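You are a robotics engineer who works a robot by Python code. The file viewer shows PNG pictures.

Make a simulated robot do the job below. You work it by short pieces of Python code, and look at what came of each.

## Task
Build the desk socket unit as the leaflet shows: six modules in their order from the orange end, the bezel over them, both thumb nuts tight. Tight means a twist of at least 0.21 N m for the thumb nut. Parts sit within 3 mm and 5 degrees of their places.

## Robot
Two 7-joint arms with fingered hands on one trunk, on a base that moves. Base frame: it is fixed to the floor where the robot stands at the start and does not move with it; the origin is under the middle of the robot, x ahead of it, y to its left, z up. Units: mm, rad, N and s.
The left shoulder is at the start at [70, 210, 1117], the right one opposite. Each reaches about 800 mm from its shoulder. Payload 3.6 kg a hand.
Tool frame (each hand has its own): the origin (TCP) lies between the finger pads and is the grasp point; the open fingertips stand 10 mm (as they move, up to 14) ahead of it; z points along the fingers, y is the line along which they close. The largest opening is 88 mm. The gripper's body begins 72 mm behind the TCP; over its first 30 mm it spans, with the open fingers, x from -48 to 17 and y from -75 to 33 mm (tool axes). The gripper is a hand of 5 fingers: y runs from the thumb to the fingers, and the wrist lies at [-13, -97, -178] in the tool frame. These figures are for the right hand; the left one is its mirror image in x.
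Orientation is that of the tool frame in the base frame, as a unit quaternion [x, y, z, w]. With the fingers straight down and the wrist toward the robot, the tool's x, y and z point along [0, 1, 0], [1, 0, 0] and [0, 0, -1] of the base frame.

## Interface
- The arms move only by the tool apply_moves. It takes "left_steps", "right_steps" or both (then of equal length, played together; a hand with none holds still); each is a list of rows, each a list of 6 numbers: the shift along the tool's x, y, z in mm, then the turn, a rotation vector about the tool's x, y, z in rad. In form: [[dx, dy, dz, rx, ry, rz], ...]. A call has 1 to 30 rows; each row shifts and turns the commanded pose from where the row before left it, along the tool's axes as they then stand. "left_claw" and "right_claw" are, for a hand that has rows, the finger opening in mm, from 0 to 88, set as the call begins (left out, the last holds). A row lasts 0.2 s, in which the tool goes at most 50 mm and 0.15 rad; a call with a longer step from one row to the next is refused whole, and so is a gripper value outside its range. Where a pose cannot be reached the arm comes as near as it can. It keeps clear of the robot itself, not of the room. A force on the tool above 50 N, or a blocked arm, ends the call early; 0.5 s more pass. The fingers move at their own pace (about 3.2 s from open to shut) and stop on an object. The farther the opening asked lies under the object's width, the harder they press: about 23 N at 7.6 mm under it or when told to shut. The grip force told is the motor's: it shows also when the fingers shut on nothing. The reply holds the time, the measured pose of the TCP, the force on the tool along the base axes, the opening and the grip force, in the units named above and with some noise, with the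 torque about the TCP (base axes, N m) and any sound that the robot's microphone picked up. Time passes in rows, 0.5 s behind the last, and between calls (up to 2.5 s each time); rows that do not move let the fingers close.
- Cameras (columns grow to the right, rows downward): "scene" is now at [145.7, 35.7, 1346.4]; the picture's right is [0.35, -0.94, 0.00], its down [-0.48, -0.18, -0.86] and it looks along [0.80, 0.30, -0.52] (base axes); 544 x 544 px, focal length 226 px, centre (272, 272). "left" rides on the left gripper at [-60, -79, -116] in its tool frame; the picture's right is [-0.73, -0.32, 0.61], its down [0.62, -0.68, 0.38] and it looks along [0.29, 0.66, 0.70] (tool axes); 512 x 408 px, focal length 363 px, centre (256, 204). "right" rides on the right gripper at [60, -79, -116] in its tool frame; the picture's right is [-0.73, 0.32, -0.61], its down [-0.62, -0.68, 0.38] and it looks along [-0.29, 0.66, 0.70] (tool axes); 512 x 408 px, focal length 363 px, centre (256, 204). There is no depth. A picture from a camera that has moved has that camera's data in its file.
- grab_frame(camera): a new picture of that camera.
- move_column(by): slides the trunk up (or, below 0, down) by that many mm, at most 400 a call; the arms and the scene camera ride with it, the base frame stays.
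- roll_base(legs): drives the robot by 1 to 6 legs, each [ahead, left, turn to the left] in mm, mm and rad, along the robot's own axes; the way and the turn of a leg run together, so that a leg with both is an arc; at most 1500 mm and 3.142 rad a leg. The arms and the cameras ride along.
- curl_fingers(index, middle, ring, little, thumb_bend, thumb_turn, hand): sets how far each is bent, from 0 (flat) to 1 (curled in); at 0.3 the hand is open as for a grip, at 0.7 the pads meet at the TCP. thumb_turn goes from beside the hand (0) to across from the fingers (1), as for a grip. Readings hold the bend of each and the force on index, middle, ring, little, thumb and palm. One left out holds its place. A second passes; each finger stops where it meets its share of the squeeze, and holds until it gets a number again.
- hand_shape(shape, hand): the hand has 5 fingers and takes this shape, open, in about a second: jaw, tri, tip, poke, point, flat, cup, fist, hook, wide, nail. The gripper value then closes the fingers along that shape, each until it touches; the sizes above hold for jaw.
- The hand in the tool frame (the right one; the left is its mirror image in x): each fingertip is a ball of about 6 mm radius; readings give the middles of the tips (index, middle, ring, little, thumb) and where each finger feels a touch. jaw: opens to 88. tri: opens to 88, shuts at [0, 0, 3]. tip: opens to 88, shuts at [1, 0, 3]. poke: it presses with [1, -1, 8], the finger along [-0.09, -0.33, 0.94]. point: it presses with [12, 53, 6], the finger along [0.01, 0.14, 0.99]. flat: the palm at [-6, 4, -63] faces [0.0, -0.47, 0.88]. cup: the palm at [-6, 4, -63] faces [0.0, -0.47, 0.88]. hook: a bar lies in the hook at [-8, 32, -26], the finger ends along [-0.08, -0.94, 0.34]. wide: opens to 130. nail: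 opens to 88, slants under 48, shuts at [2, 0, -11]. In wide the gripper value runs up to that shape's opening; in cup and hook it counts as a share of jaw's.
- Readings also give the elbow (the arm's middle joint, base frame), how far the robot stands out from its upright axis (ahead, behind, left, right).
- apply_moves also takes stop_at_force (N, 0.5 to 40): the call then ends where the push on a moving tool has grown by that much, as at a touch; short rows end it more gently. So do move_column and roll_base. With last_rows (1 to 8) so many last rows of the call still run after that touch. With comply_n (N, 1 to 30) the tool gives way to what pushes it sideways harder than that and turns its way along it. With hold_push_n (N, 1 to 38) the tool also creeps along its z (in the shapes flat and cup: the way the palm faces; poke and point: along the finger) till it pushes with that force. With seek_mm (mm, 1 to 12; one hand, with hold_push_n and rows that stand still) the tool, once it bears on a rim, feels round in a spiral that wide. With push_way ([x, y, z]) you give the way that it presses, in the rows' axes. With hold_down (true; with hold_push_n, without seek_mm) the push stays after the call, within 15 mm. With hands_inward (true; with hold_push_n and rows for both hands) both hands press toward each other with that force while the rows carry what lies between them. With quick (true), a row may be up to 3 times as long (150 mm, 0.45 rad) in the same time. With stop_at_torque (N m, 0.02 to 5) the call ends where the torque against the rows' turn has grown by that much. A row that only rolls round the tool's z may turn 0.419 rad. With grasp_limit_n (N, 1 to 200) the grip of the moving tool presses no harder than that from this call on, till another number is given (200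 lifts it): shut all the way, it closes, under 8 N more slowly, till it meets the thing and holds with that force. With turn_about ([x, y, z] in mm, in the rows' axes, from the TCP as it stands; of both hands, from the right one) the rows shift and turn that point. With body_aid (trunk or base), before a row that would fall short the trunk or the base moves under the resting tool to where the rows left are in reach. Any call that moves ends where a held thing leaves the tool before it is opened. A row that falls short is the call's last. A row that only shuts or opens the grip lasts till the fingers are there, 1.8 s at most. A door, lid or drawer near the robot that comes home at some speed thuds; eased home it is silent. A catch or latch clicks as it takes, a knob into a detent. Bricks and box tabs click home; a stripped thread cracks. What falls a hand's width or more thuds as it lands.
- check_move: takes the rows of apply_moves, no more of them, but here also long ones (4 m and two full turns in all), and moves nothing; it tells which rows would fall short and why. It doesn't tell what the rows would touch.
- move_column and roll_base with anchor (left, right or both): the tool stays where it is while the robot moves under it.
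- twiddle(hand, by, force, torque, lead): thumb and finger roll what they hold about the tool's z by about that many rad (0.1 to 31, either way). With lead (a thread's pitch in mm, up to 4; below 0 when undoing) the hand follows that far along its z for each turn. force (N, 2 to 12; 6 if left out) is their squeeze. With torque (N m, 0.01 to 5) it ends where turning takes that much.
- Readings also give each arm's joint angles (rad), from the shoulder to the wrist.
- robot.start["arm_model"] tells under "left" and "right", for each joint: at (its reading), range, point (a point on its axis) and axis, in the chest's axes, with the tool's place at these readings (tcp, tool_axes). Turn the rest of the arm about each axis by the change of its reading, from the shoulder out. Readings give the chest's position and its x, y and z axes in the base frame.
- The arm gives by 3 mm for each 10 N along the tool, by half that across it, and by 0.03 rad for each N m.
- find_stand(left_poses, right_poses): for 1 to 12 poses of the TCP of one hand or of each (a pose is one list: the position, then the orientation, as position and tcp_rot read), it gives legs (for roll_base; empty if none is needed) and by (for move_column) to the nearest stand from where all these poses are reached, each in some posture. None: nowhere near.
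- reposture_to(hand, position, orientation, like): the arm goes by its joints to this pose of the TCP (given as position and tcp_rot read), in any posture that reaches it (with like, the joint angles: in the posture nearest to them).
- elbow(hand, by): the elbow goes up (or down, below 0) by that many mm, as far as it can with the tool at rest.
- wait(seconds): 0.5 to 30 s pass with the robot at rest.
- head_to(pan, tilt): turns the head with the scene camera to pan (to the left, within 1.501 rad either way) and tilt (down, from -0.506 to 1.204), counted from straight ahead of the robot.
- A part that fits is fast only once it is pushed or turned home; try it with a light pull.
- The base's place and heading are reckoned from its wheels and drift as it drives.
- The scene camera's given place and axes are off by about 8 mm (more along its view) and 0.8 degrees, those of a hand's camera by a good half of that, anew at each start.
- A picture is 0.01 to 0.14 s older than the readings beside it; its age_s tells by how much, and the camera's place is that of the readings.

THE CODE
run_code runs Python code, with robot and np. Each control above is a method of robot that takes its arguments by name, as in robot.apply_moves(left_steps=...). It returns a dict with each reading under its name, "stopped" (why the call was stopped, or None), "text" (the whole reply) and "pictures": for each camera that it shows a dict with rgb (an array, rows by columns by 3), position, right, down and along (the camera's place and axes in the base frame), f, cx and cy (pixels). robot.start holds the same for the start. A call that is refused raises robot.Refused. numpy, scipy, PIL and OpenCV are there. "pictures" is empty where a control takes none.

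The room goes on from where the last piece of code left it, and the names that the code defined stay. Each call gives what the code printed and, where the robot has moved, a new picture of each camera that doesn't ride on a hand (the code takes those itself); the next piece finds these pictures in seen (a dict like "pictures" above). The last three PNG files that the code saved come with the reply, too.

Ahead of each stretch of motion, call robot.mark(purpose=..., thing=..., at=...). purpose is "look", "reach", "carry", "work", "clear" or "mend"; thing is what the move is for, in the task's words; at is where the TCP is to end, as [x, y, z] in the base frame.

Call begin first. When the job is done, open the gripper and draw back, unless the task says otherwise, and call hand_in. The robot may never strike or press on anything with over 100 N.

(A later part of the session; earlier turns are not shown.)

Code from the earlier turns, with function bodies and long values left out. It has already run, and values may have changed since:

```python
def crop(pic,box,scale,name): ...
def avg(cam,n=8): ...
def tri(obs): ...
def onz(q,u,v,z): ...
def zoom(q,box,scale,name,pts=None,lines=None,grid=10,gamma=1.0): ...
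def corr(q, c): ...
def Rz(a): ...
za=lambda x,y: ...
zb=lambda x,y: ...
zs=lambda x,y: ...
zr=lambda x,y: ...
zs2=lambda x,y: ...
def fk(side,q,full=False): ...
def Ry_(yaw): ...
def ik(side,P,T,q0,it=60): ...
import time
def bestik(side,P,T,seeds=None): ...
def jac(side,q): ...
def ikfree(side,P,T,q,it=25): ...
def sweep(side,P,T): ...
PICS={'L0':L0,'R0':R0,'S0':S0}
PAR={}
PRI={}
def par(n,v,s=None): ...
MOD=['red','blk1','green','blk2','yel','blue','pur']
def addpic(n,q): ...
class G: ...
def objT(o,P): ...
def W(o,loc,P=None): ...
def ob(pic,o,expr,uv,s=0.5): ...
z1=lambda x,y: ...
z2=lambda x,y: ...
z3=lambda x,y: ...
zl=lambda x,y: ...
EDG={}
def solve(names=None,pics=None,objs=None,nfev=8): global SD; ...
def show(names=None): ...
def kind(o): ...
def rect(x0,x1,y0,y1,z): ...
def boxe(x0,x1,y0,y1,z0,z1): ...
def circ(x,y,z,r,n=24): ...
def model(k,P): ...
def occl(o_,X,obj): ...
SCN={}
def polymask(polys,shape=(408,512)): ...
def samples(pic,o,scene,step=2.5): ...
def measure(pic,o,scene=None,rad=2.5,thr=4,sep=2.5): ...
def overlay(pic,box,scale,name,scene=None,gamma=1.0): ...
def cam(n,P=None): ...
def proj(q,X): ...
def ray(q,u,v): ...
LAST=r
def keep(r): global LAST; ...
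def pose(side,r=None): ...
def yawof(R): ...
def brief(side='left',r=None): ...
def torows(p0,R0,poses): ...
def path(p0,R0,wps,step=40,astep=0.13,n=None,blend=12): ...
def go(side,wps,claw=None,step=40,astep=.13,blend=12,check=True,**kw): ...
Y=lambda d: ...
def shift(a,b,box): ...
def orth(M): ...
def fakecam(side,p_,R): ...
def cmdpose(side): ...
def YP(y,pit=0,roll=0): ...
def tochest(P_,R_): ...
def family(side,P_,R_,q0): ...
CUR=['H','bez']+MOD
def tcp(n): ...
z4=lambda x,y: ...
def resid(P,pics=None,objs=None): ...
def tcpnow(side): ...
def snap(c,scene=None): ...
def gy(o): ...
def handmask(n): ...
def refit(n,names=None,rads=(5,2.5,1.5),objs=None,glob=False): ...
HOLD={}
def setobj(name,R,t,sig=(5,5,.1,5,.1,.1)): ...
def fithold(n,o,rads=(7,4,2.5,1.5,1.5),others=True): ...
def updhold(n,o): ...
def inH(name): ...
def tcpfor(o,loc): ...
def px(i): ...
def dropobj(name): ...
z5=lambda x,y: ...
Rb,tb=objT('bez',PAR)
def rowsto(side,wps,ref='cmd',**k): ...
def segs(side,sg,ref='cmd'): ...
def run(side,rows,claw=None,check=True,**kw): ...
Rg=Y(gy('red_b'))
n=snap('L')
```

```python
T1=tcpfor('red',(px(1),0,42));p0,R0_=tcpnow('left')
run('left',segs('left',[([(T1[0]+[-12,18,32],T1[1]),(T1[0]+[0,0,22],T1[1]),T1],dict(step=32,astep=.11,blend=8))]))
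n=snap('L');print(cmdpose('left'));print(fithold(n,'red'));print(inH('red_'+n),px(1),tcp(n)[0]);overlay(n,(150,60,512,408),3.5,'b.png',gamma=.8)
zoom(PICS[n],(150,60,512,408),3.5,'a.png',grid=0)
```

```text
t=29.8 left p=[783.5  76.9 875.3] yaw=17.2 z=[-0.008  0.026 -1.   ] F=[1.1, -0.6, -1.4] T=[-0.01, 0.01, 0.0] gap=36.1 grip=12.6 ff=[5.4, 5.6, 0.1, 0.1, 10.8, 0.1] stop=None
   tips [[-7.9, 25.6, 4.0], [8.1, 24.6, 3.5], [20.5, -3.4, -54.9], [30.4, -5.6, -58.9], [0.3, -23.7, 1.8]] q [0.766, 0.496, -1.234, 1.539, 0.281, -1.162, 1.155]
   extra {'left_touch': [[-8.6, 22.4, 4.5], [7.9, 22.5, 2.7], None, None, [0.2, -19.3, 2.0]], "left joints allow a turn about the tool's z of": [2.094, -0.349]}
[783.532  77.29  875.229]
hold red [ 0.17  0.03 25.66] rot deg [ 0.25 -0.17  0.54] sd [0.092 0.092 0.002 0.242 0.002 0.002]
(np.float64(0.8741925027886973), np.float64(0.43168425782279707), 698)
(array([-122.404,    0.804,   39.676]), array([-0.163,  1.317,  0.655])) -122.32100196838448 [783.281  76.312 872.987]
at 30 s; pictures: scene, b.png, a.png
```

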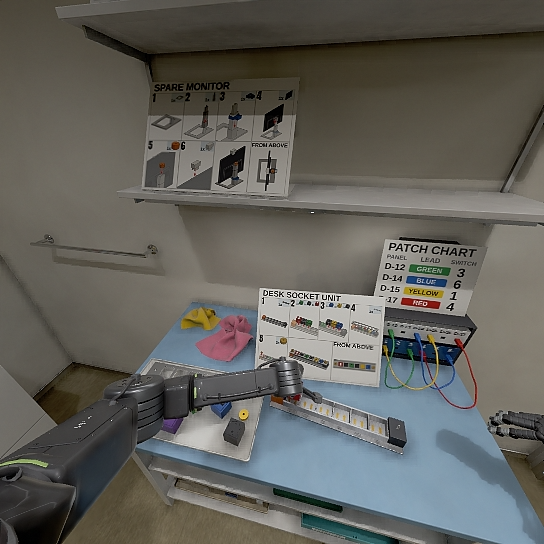

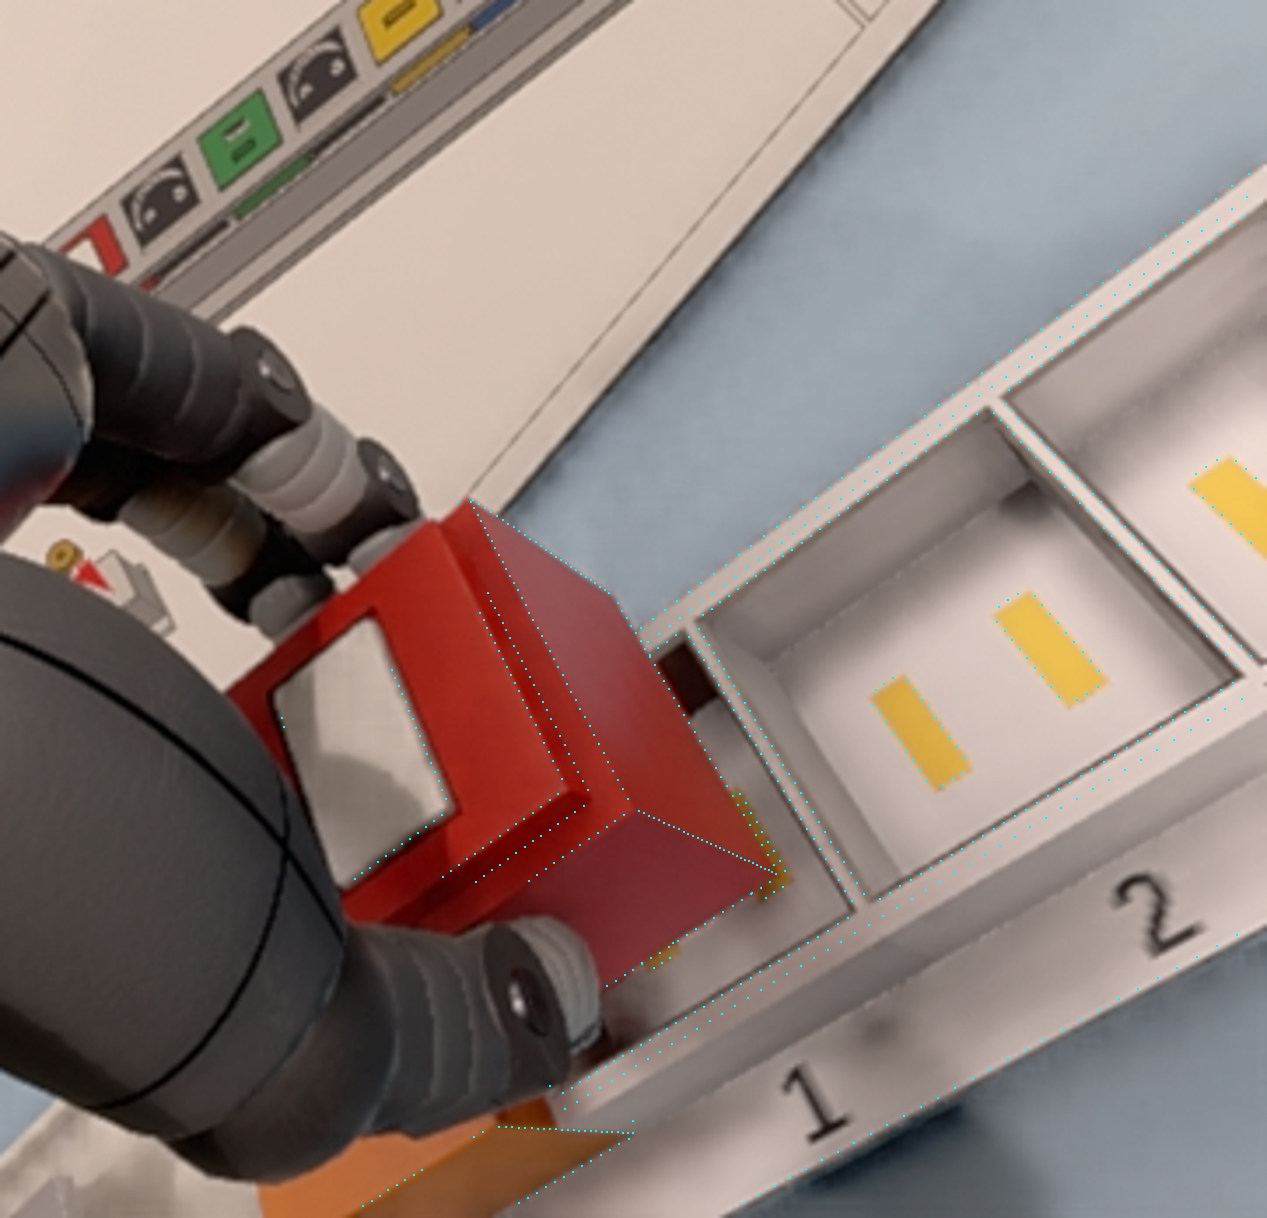

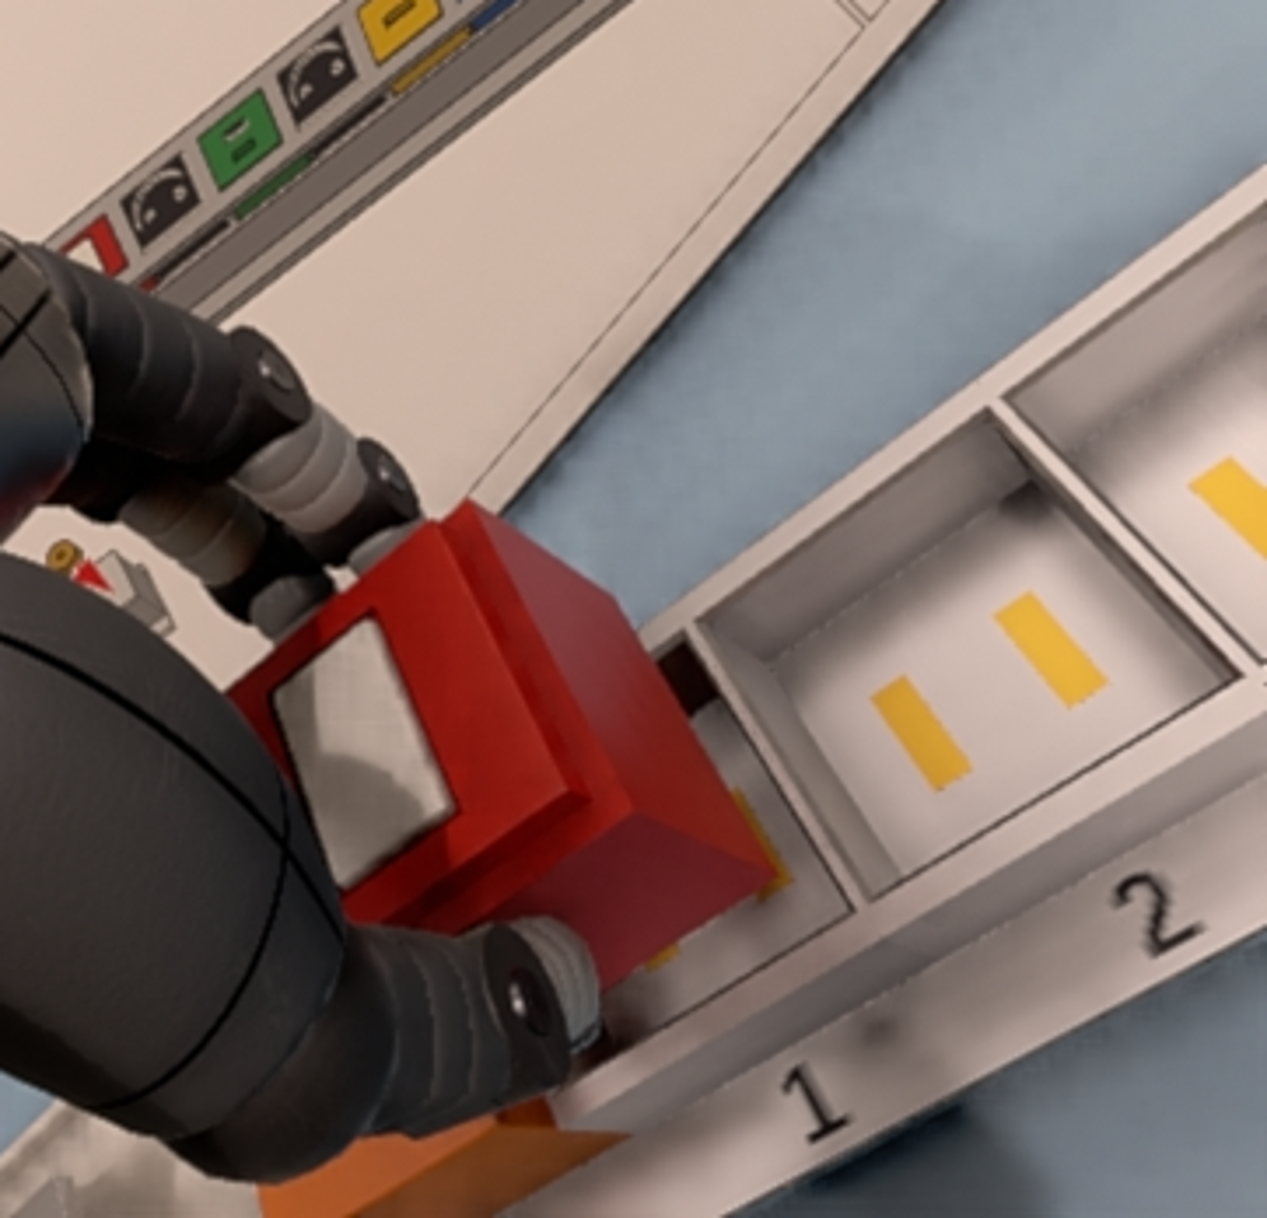

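```python
PAR['Wo'][0]=51.0;PAR['Wi'][0]=44.8;PAR['td'][0]=1.8
print(n)
def regl(rad=1.5,pics=None):
    for m in (pics or PICS):
        for o in SCN[m]: measure(m,o,rad=rad)
    return solve(nfev=6)
t0=time.time()
print(refit(n,['Wo','Wi','td','hw','hf','H'],rads=(3,2,1.5),objs=['H']))
print(solve(nfev=6));print(regl());print(regl(),time.time()-t0)
show(['cL','H','zp','ztr','P','td','Wi','Wo','hw','hb','hf','xb0','xb1','Mx','My','Mh','Bx','By','Bh','wx','wy','xs','e'+n,'iL','biasL'])
updhold(n,'red');print(inH('red_'+n),px(1),tcp(n)[0]);overlay(n,(150,60,512,408),3.5,'b.png',gamma=.8)
```

```text
L9
(np.float64(0.5395949896079266), np.float64(0.17564660465252446), 779)
(np.float64(0.543369619675676), np.float64(0.19500574965996817), 11742)
(np.float64(0.5095674024552783), np.float64(0.1829860393580185), 11624)
(np.float64(0.509246495454729), np.float64(0.18331403742219224), 11641) 21.752182245254517
cL=[-5.177 -3.539  8.344 -0.007 -0.003 -0.002]±[0.282 0.285 0.81  0.001 0.002 0.001]; H=[817.496 -39.895  -1.288]±[0.476 0.528 0.001]; zp=806.69±0.66; ztr=805.45±0.68; P=49.0±0.05; td=1.47±0.04; Wi=44.51±0.06; Wo=51.95±0.08; hw=22.49±0.1; hb=36.51±0.12; hf=0.55±0.13; xb0=147.35±0.16; xb1=186.66±0.19; Mx=44.91±0.06; My=41.95±0.06; Mh=34.58±0.11; Bx=38.63±0.06; By=35.71±0.06; Bh=4.71±0.05; wx=40.2±0.05; wy=37.24±0.05; xs=167.21±0.26; eL9=[ 0.481  0.064 -0.004 -0.001  0.001 -0.001]±[0.362 0.374 0.426 0.001 0.001 0.001]; iL=[-0.    -0.001 -0.208 -0.335]±[0.001 0.001 0.515 0.353]; biasL=-0.59±0.05
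hold red [ 0.38  0.81 26.69] rot deg [ 0.22 -0.16  0.37] sd [0.434 0.529 0.002 0.696 0.002 0.002]
(array([-122.562,    0.787,   40.525]), array([-0.305,  1.355,  0.795])) -122.49985422084393 [783.661  76.763 873.893]
at 30 s; pictures: b.png
```

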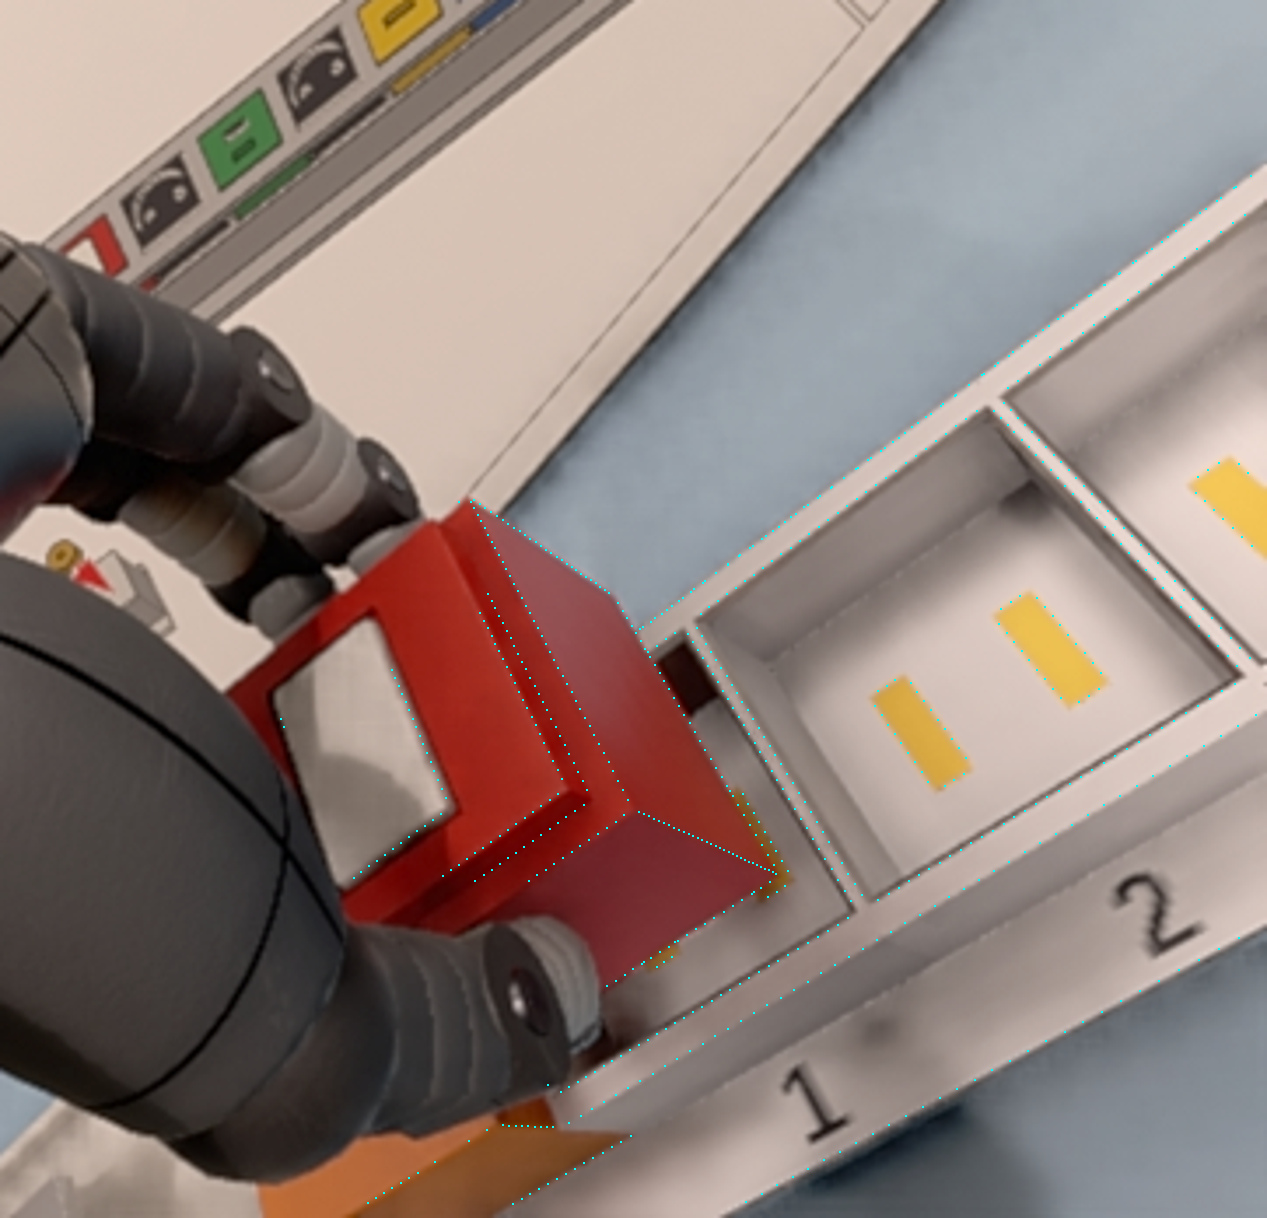

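```python
run('left',segs('left',[([tcpfor('red',(px(1),0,25))],dict(n=3))],ref='vis'))
n=snap('L');print(cmdpose('left'));print(fithold(n,'red',rads=(4,2.5,1.5,1.5)));print(inH('red_'+n),px(1),tcp(n)[0]);overlay(n,(150,60,512,408),3.5,'b.png',gamma=.8)
```

```text
t=30.8 left p=[783.5  77.5 859. ] yaw=16.6 z=[ 0.004  0.009 -1.   ] F=[-0.1, -0.5, 0.0] T=[0.0, 0.04, 0.02] gap=36.0 grip=12.2 ff=[5.7, 5.7, 0.1, 0.0, 11.2, 0.1] stop=None
   tips [[-7.9, 25.6, 4.0], [8.1, 24.6, 3.5], [20.5, -3.4, -54.9], [30.4, -5.6, -58.9], [0.3, -23.7, 1.8]] q [0.742, 0.494, -1.236, 1.506, 0.264, -1.1, 1.157]
   extra {'left_touch': [[-7.7, 22.0, 4.7], [8.3, 21.3, 2.5], None, None, [0.0, -19.5, 2.2]], "left joints allow a turn about the tool's z of": [0.873, -0.524]}
[782.271  77.542 859.799]
hold red [ 0.37  0.99 26.94] rot deg [ 0.18 -0.2   0.14] sd [0.093 0.082 0.001 0.237 0.002 0.002]
(np.float64(0.413551343622886), np.float64(0.13945343846949282), 715)
(array([-122.113,    0.22 ,   25.09 ]), array([0.04 , 0.205, 0.321])) -122.49985422084393 [782.778  76.585 858.718]
at 31 s; pictures: scene, b.png
```

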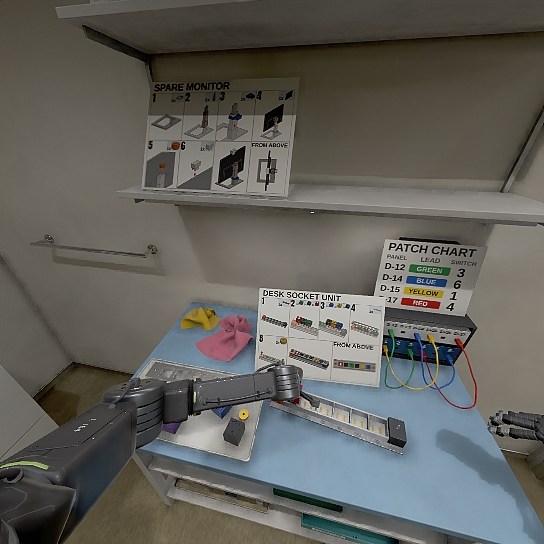

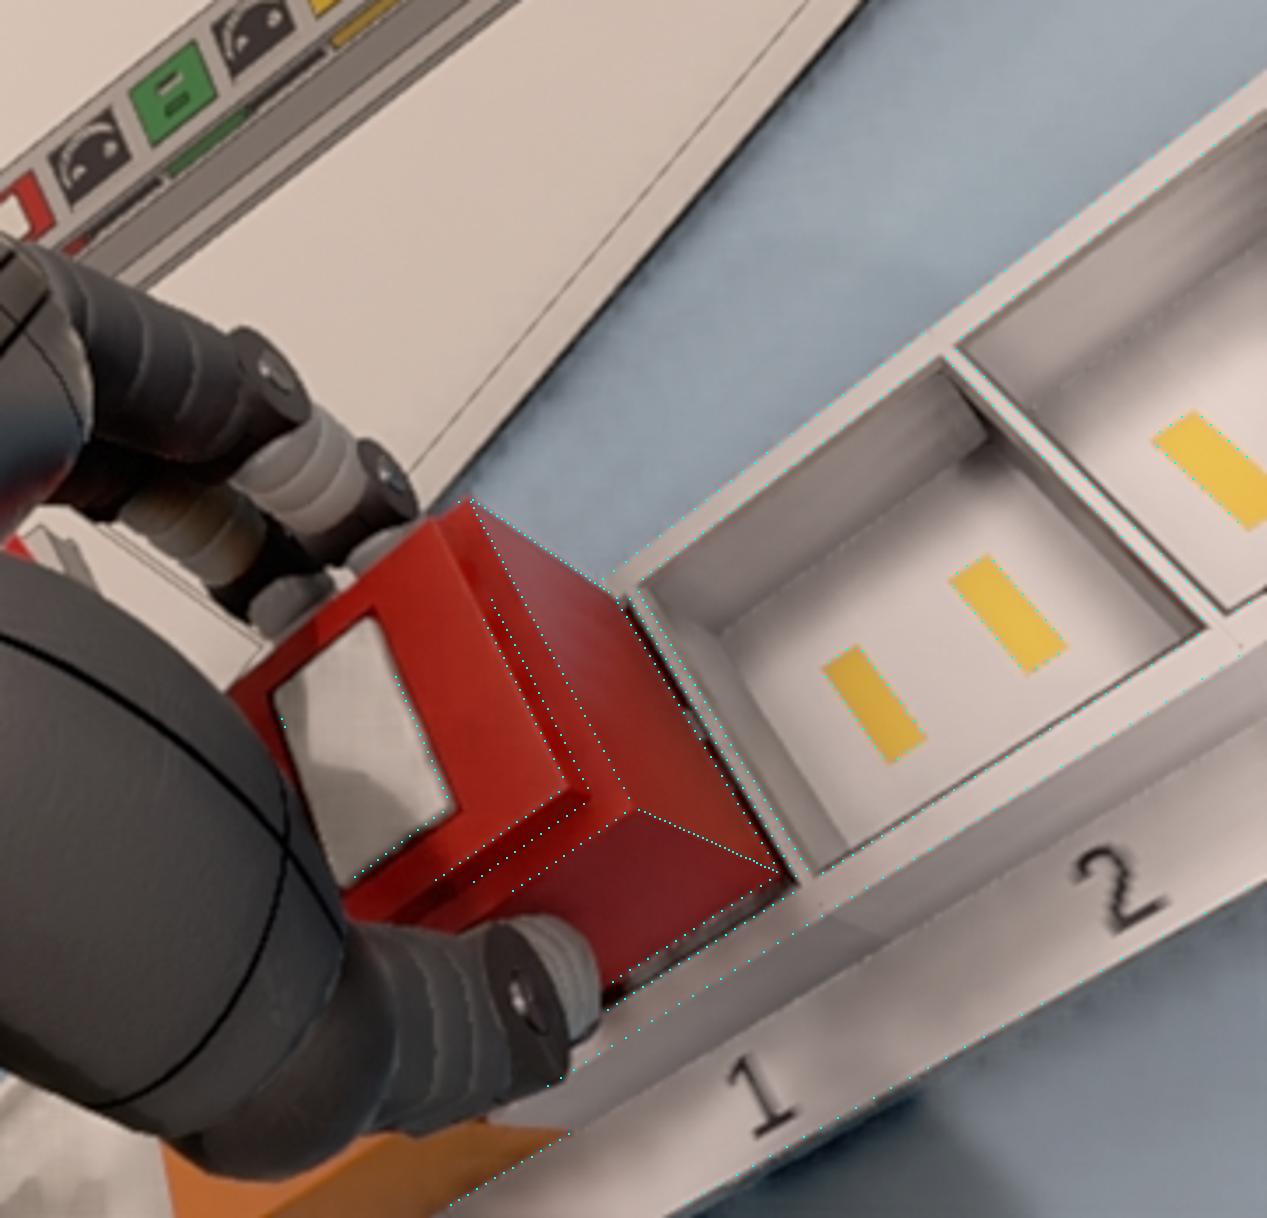

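```python
run('left',segs('left',[([tcpfor('red',(px(1),0,6.3))],dict(n=4))],ref='vis'),stop_at_force=4)
n=snap('L');print(fithold(n,'red',rads=(4,2.5,1.5,1.5)));print(inH('red_'+n),px(1),tcp(n)[0]);overlay(n,(150,60,512,408),3.5,'b.png',gamma=.8)
```

```text
t=32.1 left p=[782.5  78.7 841.3] yaw=16.1 z=[ 0.008  0.001 -1.   ] F=[0.2, -0.5, -1.4] T=[-0.01, 0.0, -0.02] gap=36.0 grip=12.5 ff=[5.8, 5.5, 0.0, 0.0, 11.2, 0.0] stop=None
   tips [[-7.9, 25.6, 4.0], [8.1, 24.6, 3.5], [20.5, -3.4, -54.9], [30.4, -5.6, -58.9], [0.3, -23.7, 1.8]] q [0.717, 0.48, -1.239, 1.452, 0.243, -1.037, 1.157]
   extra {'left_touch': [[-7.8, 22.2, 4.1], [7.9, 21.6, 3.3], None, None, [0.2, -20.0, 2.2]], "left joints allow a turn about the tool's z of": [0.873, -0.524]}
hold red [ 0.02  0.6  26.3 ] rot deg [ 0.26 -0.18 -0.08] sd [0.406 0.337 0.003 0.346 0.005 0.006]
(np.float64(0.39505870229411927), np.float64(0.14364811509973768), 694)
(array([-122.642,   -0.158,    7.428]), array([ 0.059, -0.229,  0.048])) -122.49985422084393 [782.438  77.633 840.416]
at 32 s; pictures: scene, b.png
```

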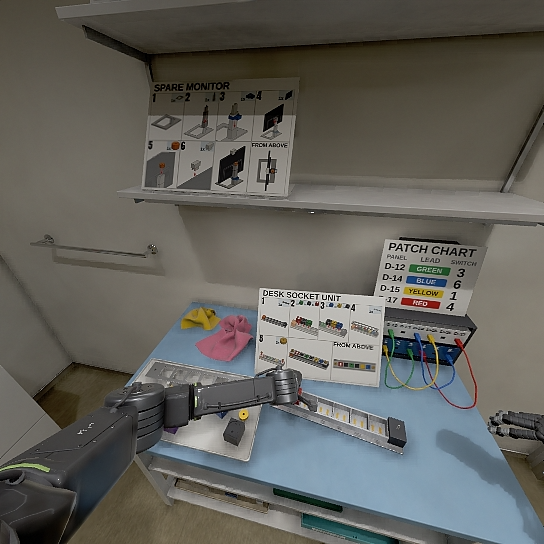

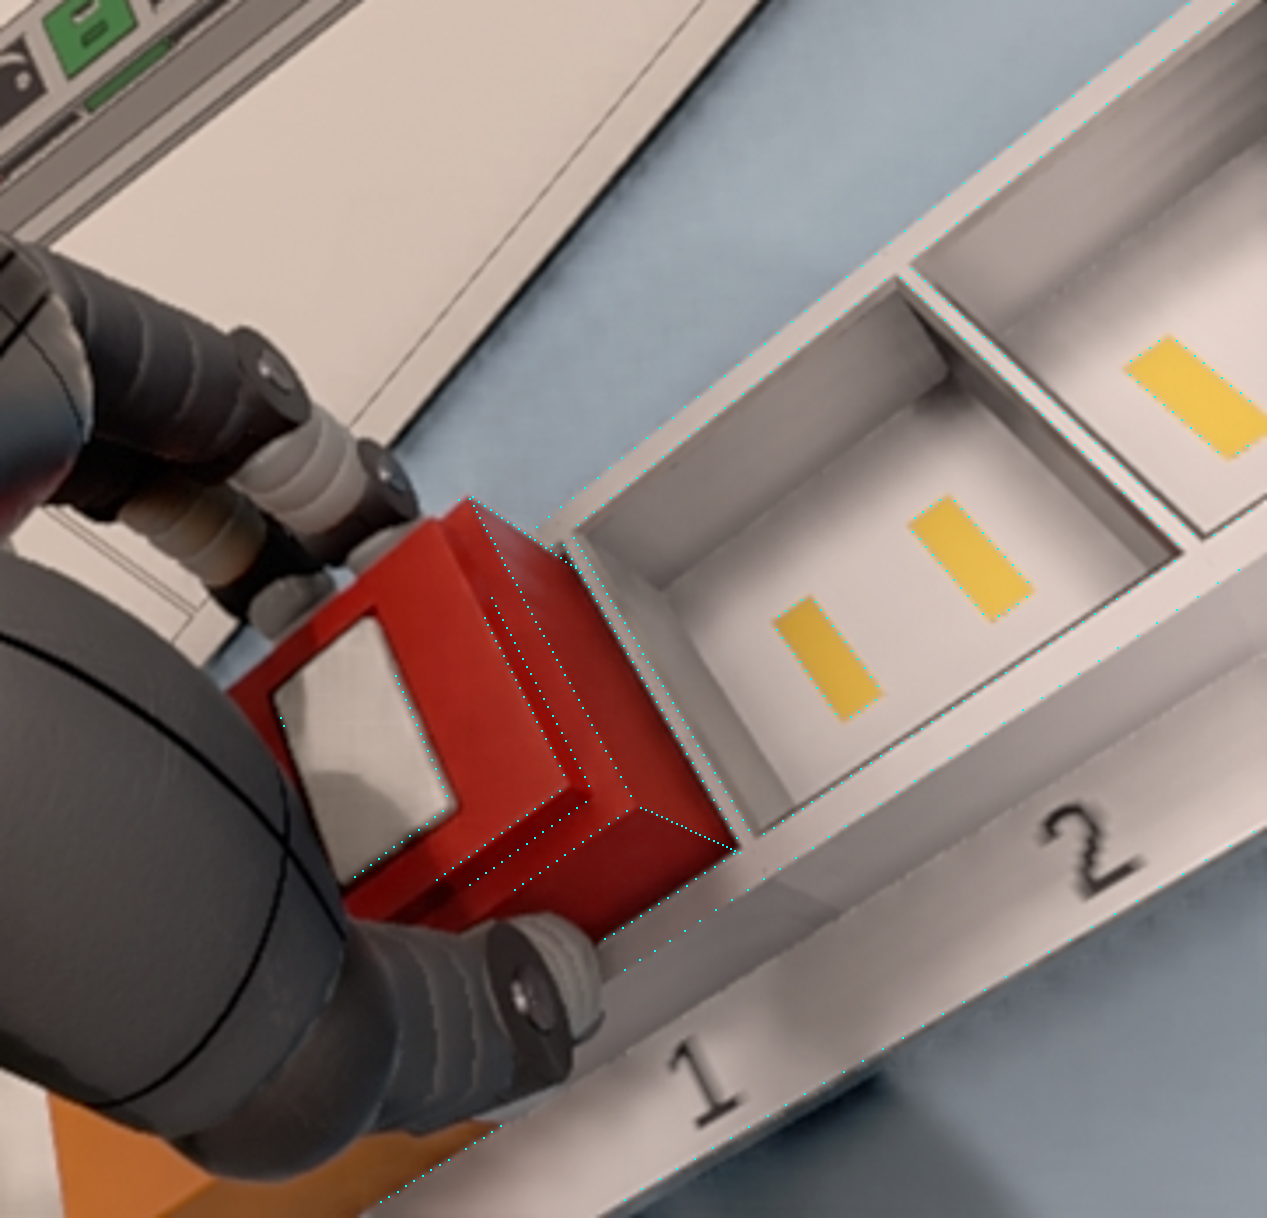

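```python
robot.mark(purpose='clear',thing='red module',at=tcpnow('left')[0].round(0).tolist())
run('left',[[0]*6],claw=52,check=False)
HOLD['red']=(HOLD['red'][0],HOLD['red'][1]+[0,0,5])
n=snap('L');print(fithold(n,'red',rads=(7,4,2.5,1.5,1.5)));print(inH('red_'+n),px(1),tcp(n)[0]);overlay(n,(150,60,512,408),3.5,'b.png',gamma=.8)
m=snap('R',['H','red_'+n]);print(refit(m,objs=['H'],rads=(2.5,1.5)));overlay(m,(100,0,200,110),9,'a.png')
```

```text
t=33.7 left p=[782.3  78.  841. ] yaw=16.1 z=[ 0.008  0.001 -1.   ] F=[0.3, -0.5, -0.3] T=[-0.01, -0.03, -0.02] gap=52.9 grip=0.2 ff=[0.0, 0.0, 0.1, 0.1, 0.0, 0.0] stop=None
   tips [[-7.1, 31.9, 3.7], [6.7, 32.2, 3.4], [20.4, -6.2, -48.1], [31.0, -6.5, -54.3], [-0.3, -33.0, 2.6]] q [0.717, 0.48, -1.239, 1.45, 0.241, -1.035, 1.159]
   extra {'left_mean force': [0.21, -0.32, 0.11], 'right_mean force': [-0.23, -0.09, 0.07], "left joints allow a turn about the tool's z of": [0.873, -0.524]}
hold red [ 0.03  1.28 31.28] rot deg [ 0.32  0.3  -0.07] sd [0.222 0.201 0.002 0.189 0.003 0.004]
(np.float64(0.3734947010751449), np.float64(0.14732239272632314), 754)
(array([-122.833,    0.388,    1.77 ]), array([0.026, 0.24 , 0.019])) -122.49985422084393 [782.214  77.773 839.732]
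(np.float64(0.4450165023662157), np.float64(0.22348988827085284), 665)
at 34 s; pictures: scene, b.png, a.png
```

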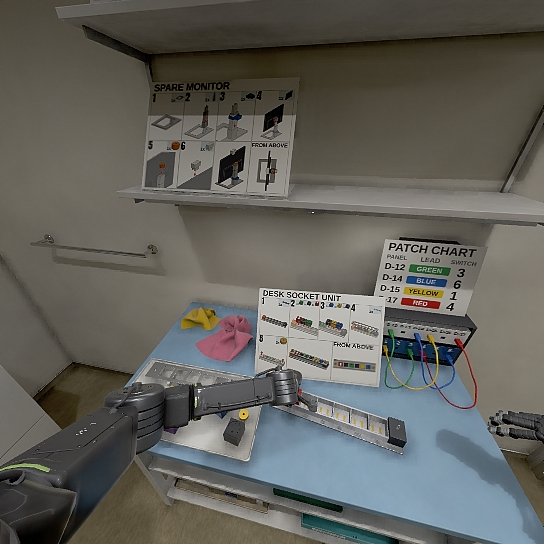

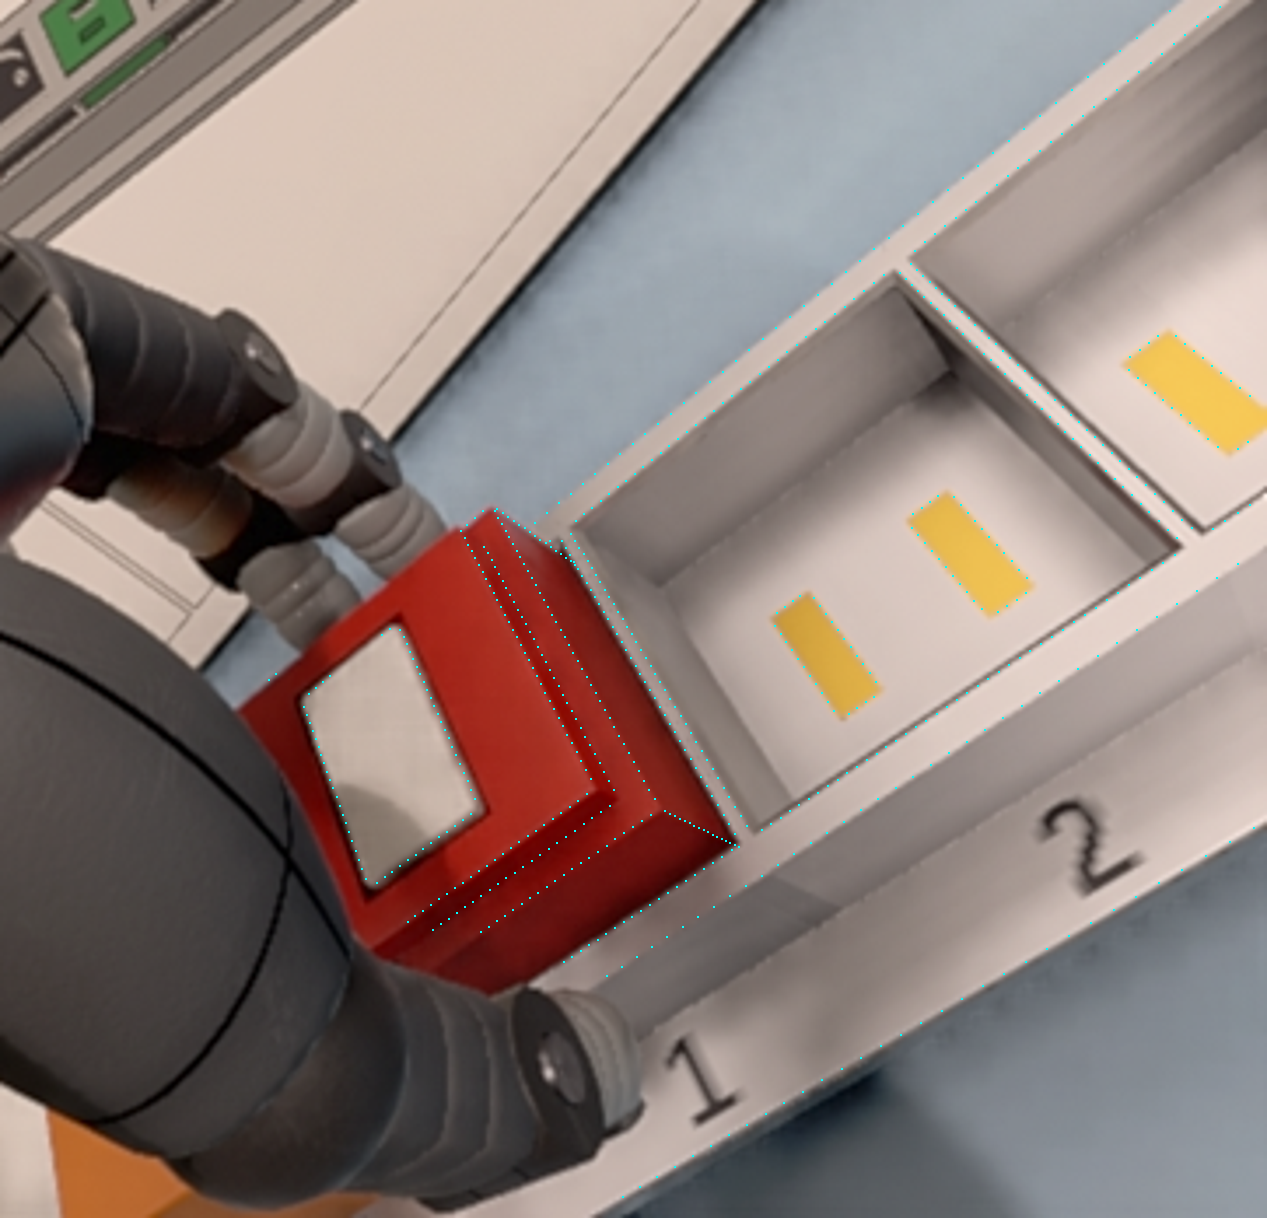

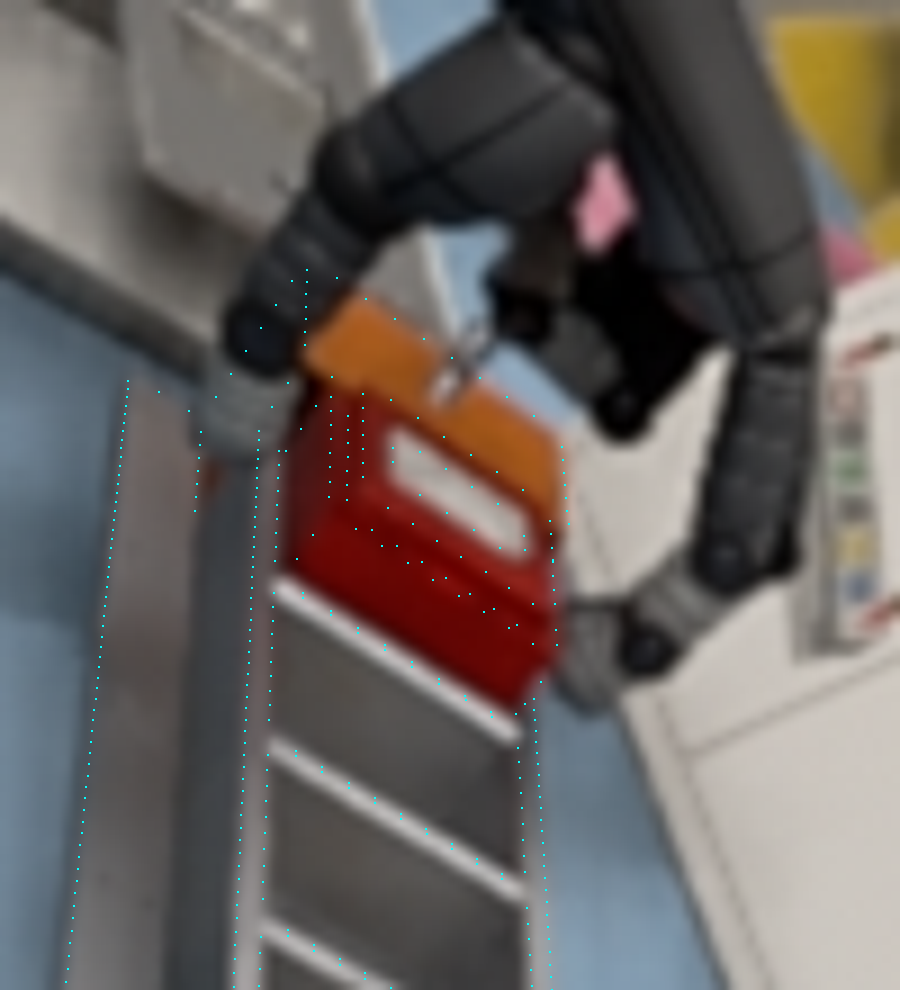

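```python
def settle(o,n):
    par(o+'_in',PAR[o+'_'+n],(1,1,.02,1,.01,.01));CUR.append(o+'_in')
settle('red','L12')
def approach(o,label,flip=False,hover=60,claw=60,up=62):
    Rg=Y(gy(o)+(180 if flip else 0));p0,R0_=tcpnow('left');h=W(o,(0,0,hover))
    robot.mark(purpose='reach',thing=label,at=W(o,(0,0,26)).round(0).tolist())
    run('left',segs('left',[([(p0+[0,0,up],R0_),(h+[0,0,35],Rg),(h,Rg)],dict(step=42,astep=.135,blend=10))]),claw=claw)
    n=snap('L');print(refit(n,rads=(5,2.5)));print(refit(n,[o],rads=(2,1.5)));print(n,PAR[o],tcp(n)[0],cmdpose('left'))
    overlay(n,(150,60,512,408),3,'a.png',gamma=.7);return n
for o in MOD+['bez']: PRI[o]=(PAR[o].copy(),np.array([1.5,1.5,.03]))
print(CUR,n,gy('blk1'))
n=approach('blk1','black module for pocket 2')
```

```text
['H', 'bez', 'blk1', 'green', 'blk2', 'yel', 'blue', 'pur', 'red_in'] L12 -60.692009920678316
t=38.0 left p=[455.1 465.9 867.2] yaw=-60.7 z=[ 0.002  0.007 -1.   ] F=[-0.1, -0.4, -0.3] T=[0.03, 0.01, -0.01] gap=60.9 grip=0.1 ff=[0.0, 0.1, 0.0, 0.1, 0.0, 0.0] stop=None
   tips [[-8.3, 35.6, 4.0], [6.8, 35.7, 2.9], [20.9, -6.7, -46.4], [30.1, -5.3, -52.0], [0.4, -37.0, 2.8]] q [0.585, 1.244, -1.216, 0.747, 2.456, -1.295, -2.236]
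   extra {"left joints allow a turn about the tool's z of": [0.175, -0.698]}
(np.float64(0.7051598671475005), np.float64(0.28832272240180545), 1141)
(np.float64(0.6076023072761872), np.float64(0.22244145822034045), 1131)
L13 [456.126 463.365  -2.63 ] [456.564 464.341 866.421] [455.956 463.922 865.828]
at 38 s; pictures: scene, a.png
```

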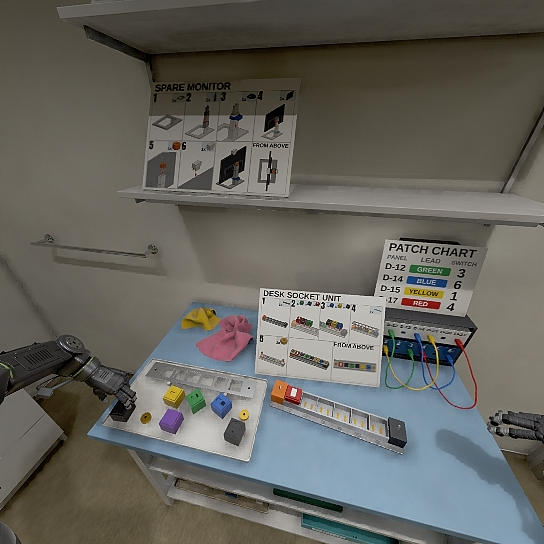

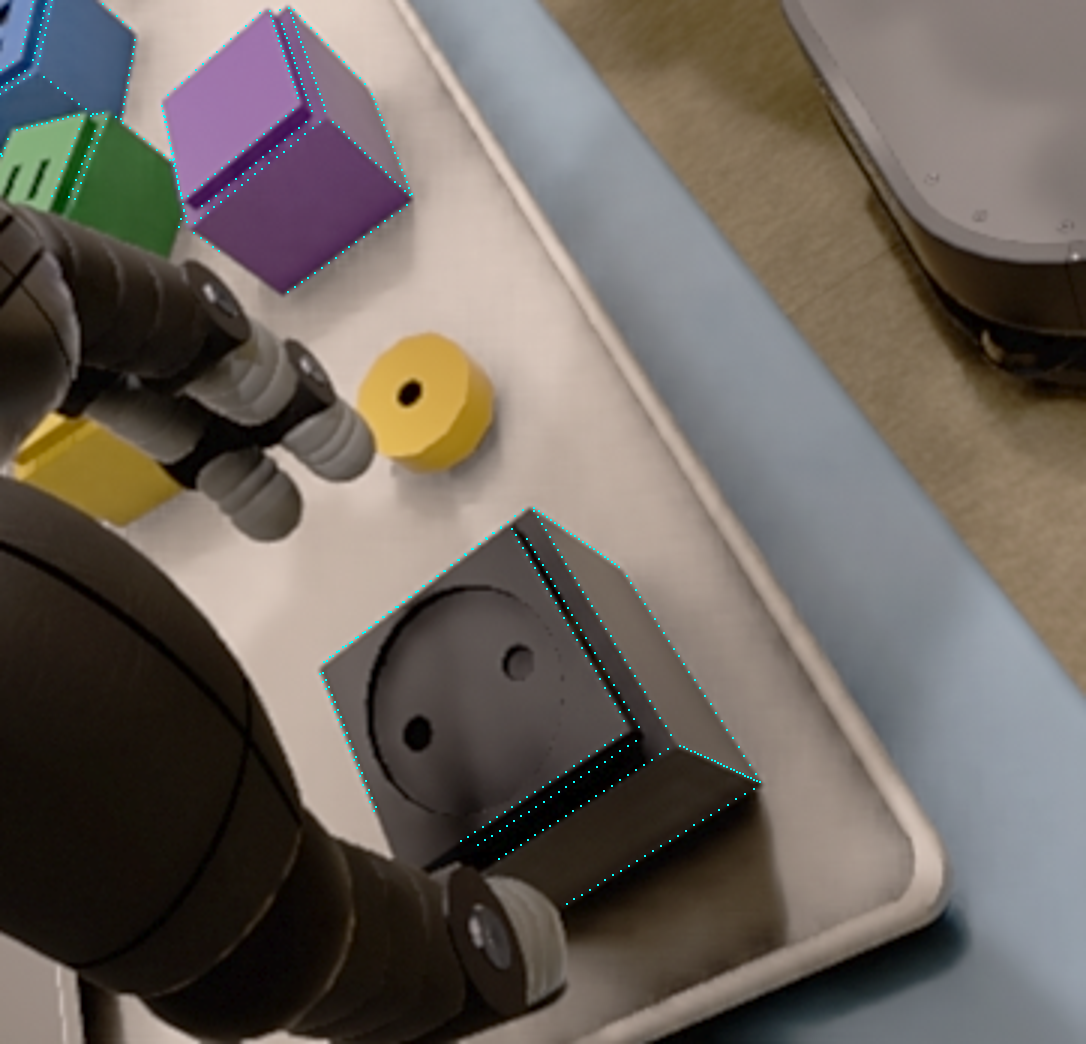

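```python
FL=np.diag([-1,1,-1.])
def grip(o,flip=False,h=26.5):
    if flip: PAR[o+'_f']=PAR[o]+[0,0,np.pi]
    Rg=Y(gy(o)+(180 if flip else 0));PAR.pop(o+'_f',None)
    run('left',segs('left',[([(W(o,(0,0,h)),Rg)],dict(n=3))],ref='vis'))
    run('left',[[0]*6],claw=32,check=False)
    assert LAST['left_finger forces'][4]>4
    CUR.remove(o);HOLD[o]=(FL,np.array([0,0.3,h]))
def carry(o,i,label,hz=44):
    T1=tcpfor(o,(px(i),0,hz));p0=cmdpose('left');R0_=pose('left')[1]
    robot.mark(purpose='carry',thing=label,at=tcpfor(o,(px(i),0,6.5))[0].round(0).tolist())
    lift=[(p0+[0,0,d],R0_) for d in (4,12,24,40)]
    ps=lift+path(lift[-1][0],R0_,[(p0+[0,0,70],R0_),(T1[0]+[0,0,32],T1[1]),T1],step=34,astep=.12,blend=9)
    r=run('left',torows(p0,R0_,ps));assert not r['stopped']
    n=snap('L');print(fithold(n,o));print(n,inH(o+'_'+n),px(i),tcp(n)[0]);overlay(n,(150,60,512,408),3,'b.png',gamma=.7);return n
grip('blk1');n=carry('blk1',2,'black module to pocket 2')
```

```text
t=39.2 left p=[454.4 462.9 830.6] yaw=-60.6 z=[ 0.005 -0.003 -1.   ] F=[0.1, 1.0, -0.2] T=[0.0, -0.04, -0.01] gap=60.9 grip=0.0 ff=[0.0, 0.1, 0.1, 0.1, 0.0, 0.0] stop=None
   tips [[-8.3, 35.6, 4.0], [6.8, 35.7, 2.9], [20.9, -6.7, -46.4], [30.1, -5.3, -52.0], [0.4, -37.0, 2.8]] q [0.583, 1.08, -1.197, 0.483, 2.442, -1.361, -2.34]
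   extra {"left joints allow a turn about the tool's z of": [0.0, -1.571]}
t=40.6 left p=[454.7 463.3 830.6] yaw=-60.6 z=[ 0.002 -0.001 -1.   ] F=[-0.5, 0.6, -0.6] T=[0.03, -0.04, -0.02] gap=32.7 grip=11.8 ff=[8.7, 9.0, 0.0, 0.1, 17.7, 0.0] stop=None
   tips [[-6.2, 23.0, 3.2], [7.7, 23.7, 2.6], [21.1, -5.8, -50.0], [31.5, -5.4, -56.3], [-0.3, -26.3, 2.9]] q [0.583, 1.08, -1.199, 0.482, 2.44, -1.363, -2.34]
   extra {'left_mean force': [-0.08, 0.21, 0.21], 'left_touch': [[-7.1, 19.9, 3.3], [8.3, 19.5, 2.9], None, None, [-0.2, -22.1, 3.2]], 'right_mean force': [-0.08, 0.05, 0.1], "left joints allow a turn about the tool's z of": [0.0, -1.571]}
t=46.8 left p=[796.3  30.5 879.8] yaw=15.8 z=[ 0.001  0.002 -1.   ] F=[-0.2, -0.2, -0.6] T=[0.03, 0.0, 0.02] gap=35.2 grip=9.4 ff=[4.4, 5.3, 0.1, 0.0, 9.4, 0.1] stop=None
   tips [[-8.2, 24.4, 3.2], [7.2, 23.2, 4.0], [21.8, -4.7, -55.5], [31.0, -5.2, -58.9], [-0.3, -26.1, 1.8]] q [0.796, 0.393, -1.265, 1.501, 0.272, -1.185, 1.183]
   extra {'left_touch': [[-7.9, 20.2, 2.6], [9.1, 19.4, 3.6], None, None, [-0.1, -22.3, 2.4]], "left joints allow a turn about the tool's z of": [2.094, -0.349]}
hold blk1 [ 0.43 -1.56 24.63] rot deg [ 0.62 -0.91 -1.44] sd [0.138 0.132 0.002 0.432 0.002 0.002]
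(np.float64(0.42801853603862045), np.float64(0.13863022977532496), 704)
L14 (array([-72.2  ,  -2.86 ,  48.137]), array([-0.468, -0.938,  1.037])) -73.49991253250636 [796.175  28.65  879.468]
at 47 s; pictures: scene, b.png
```

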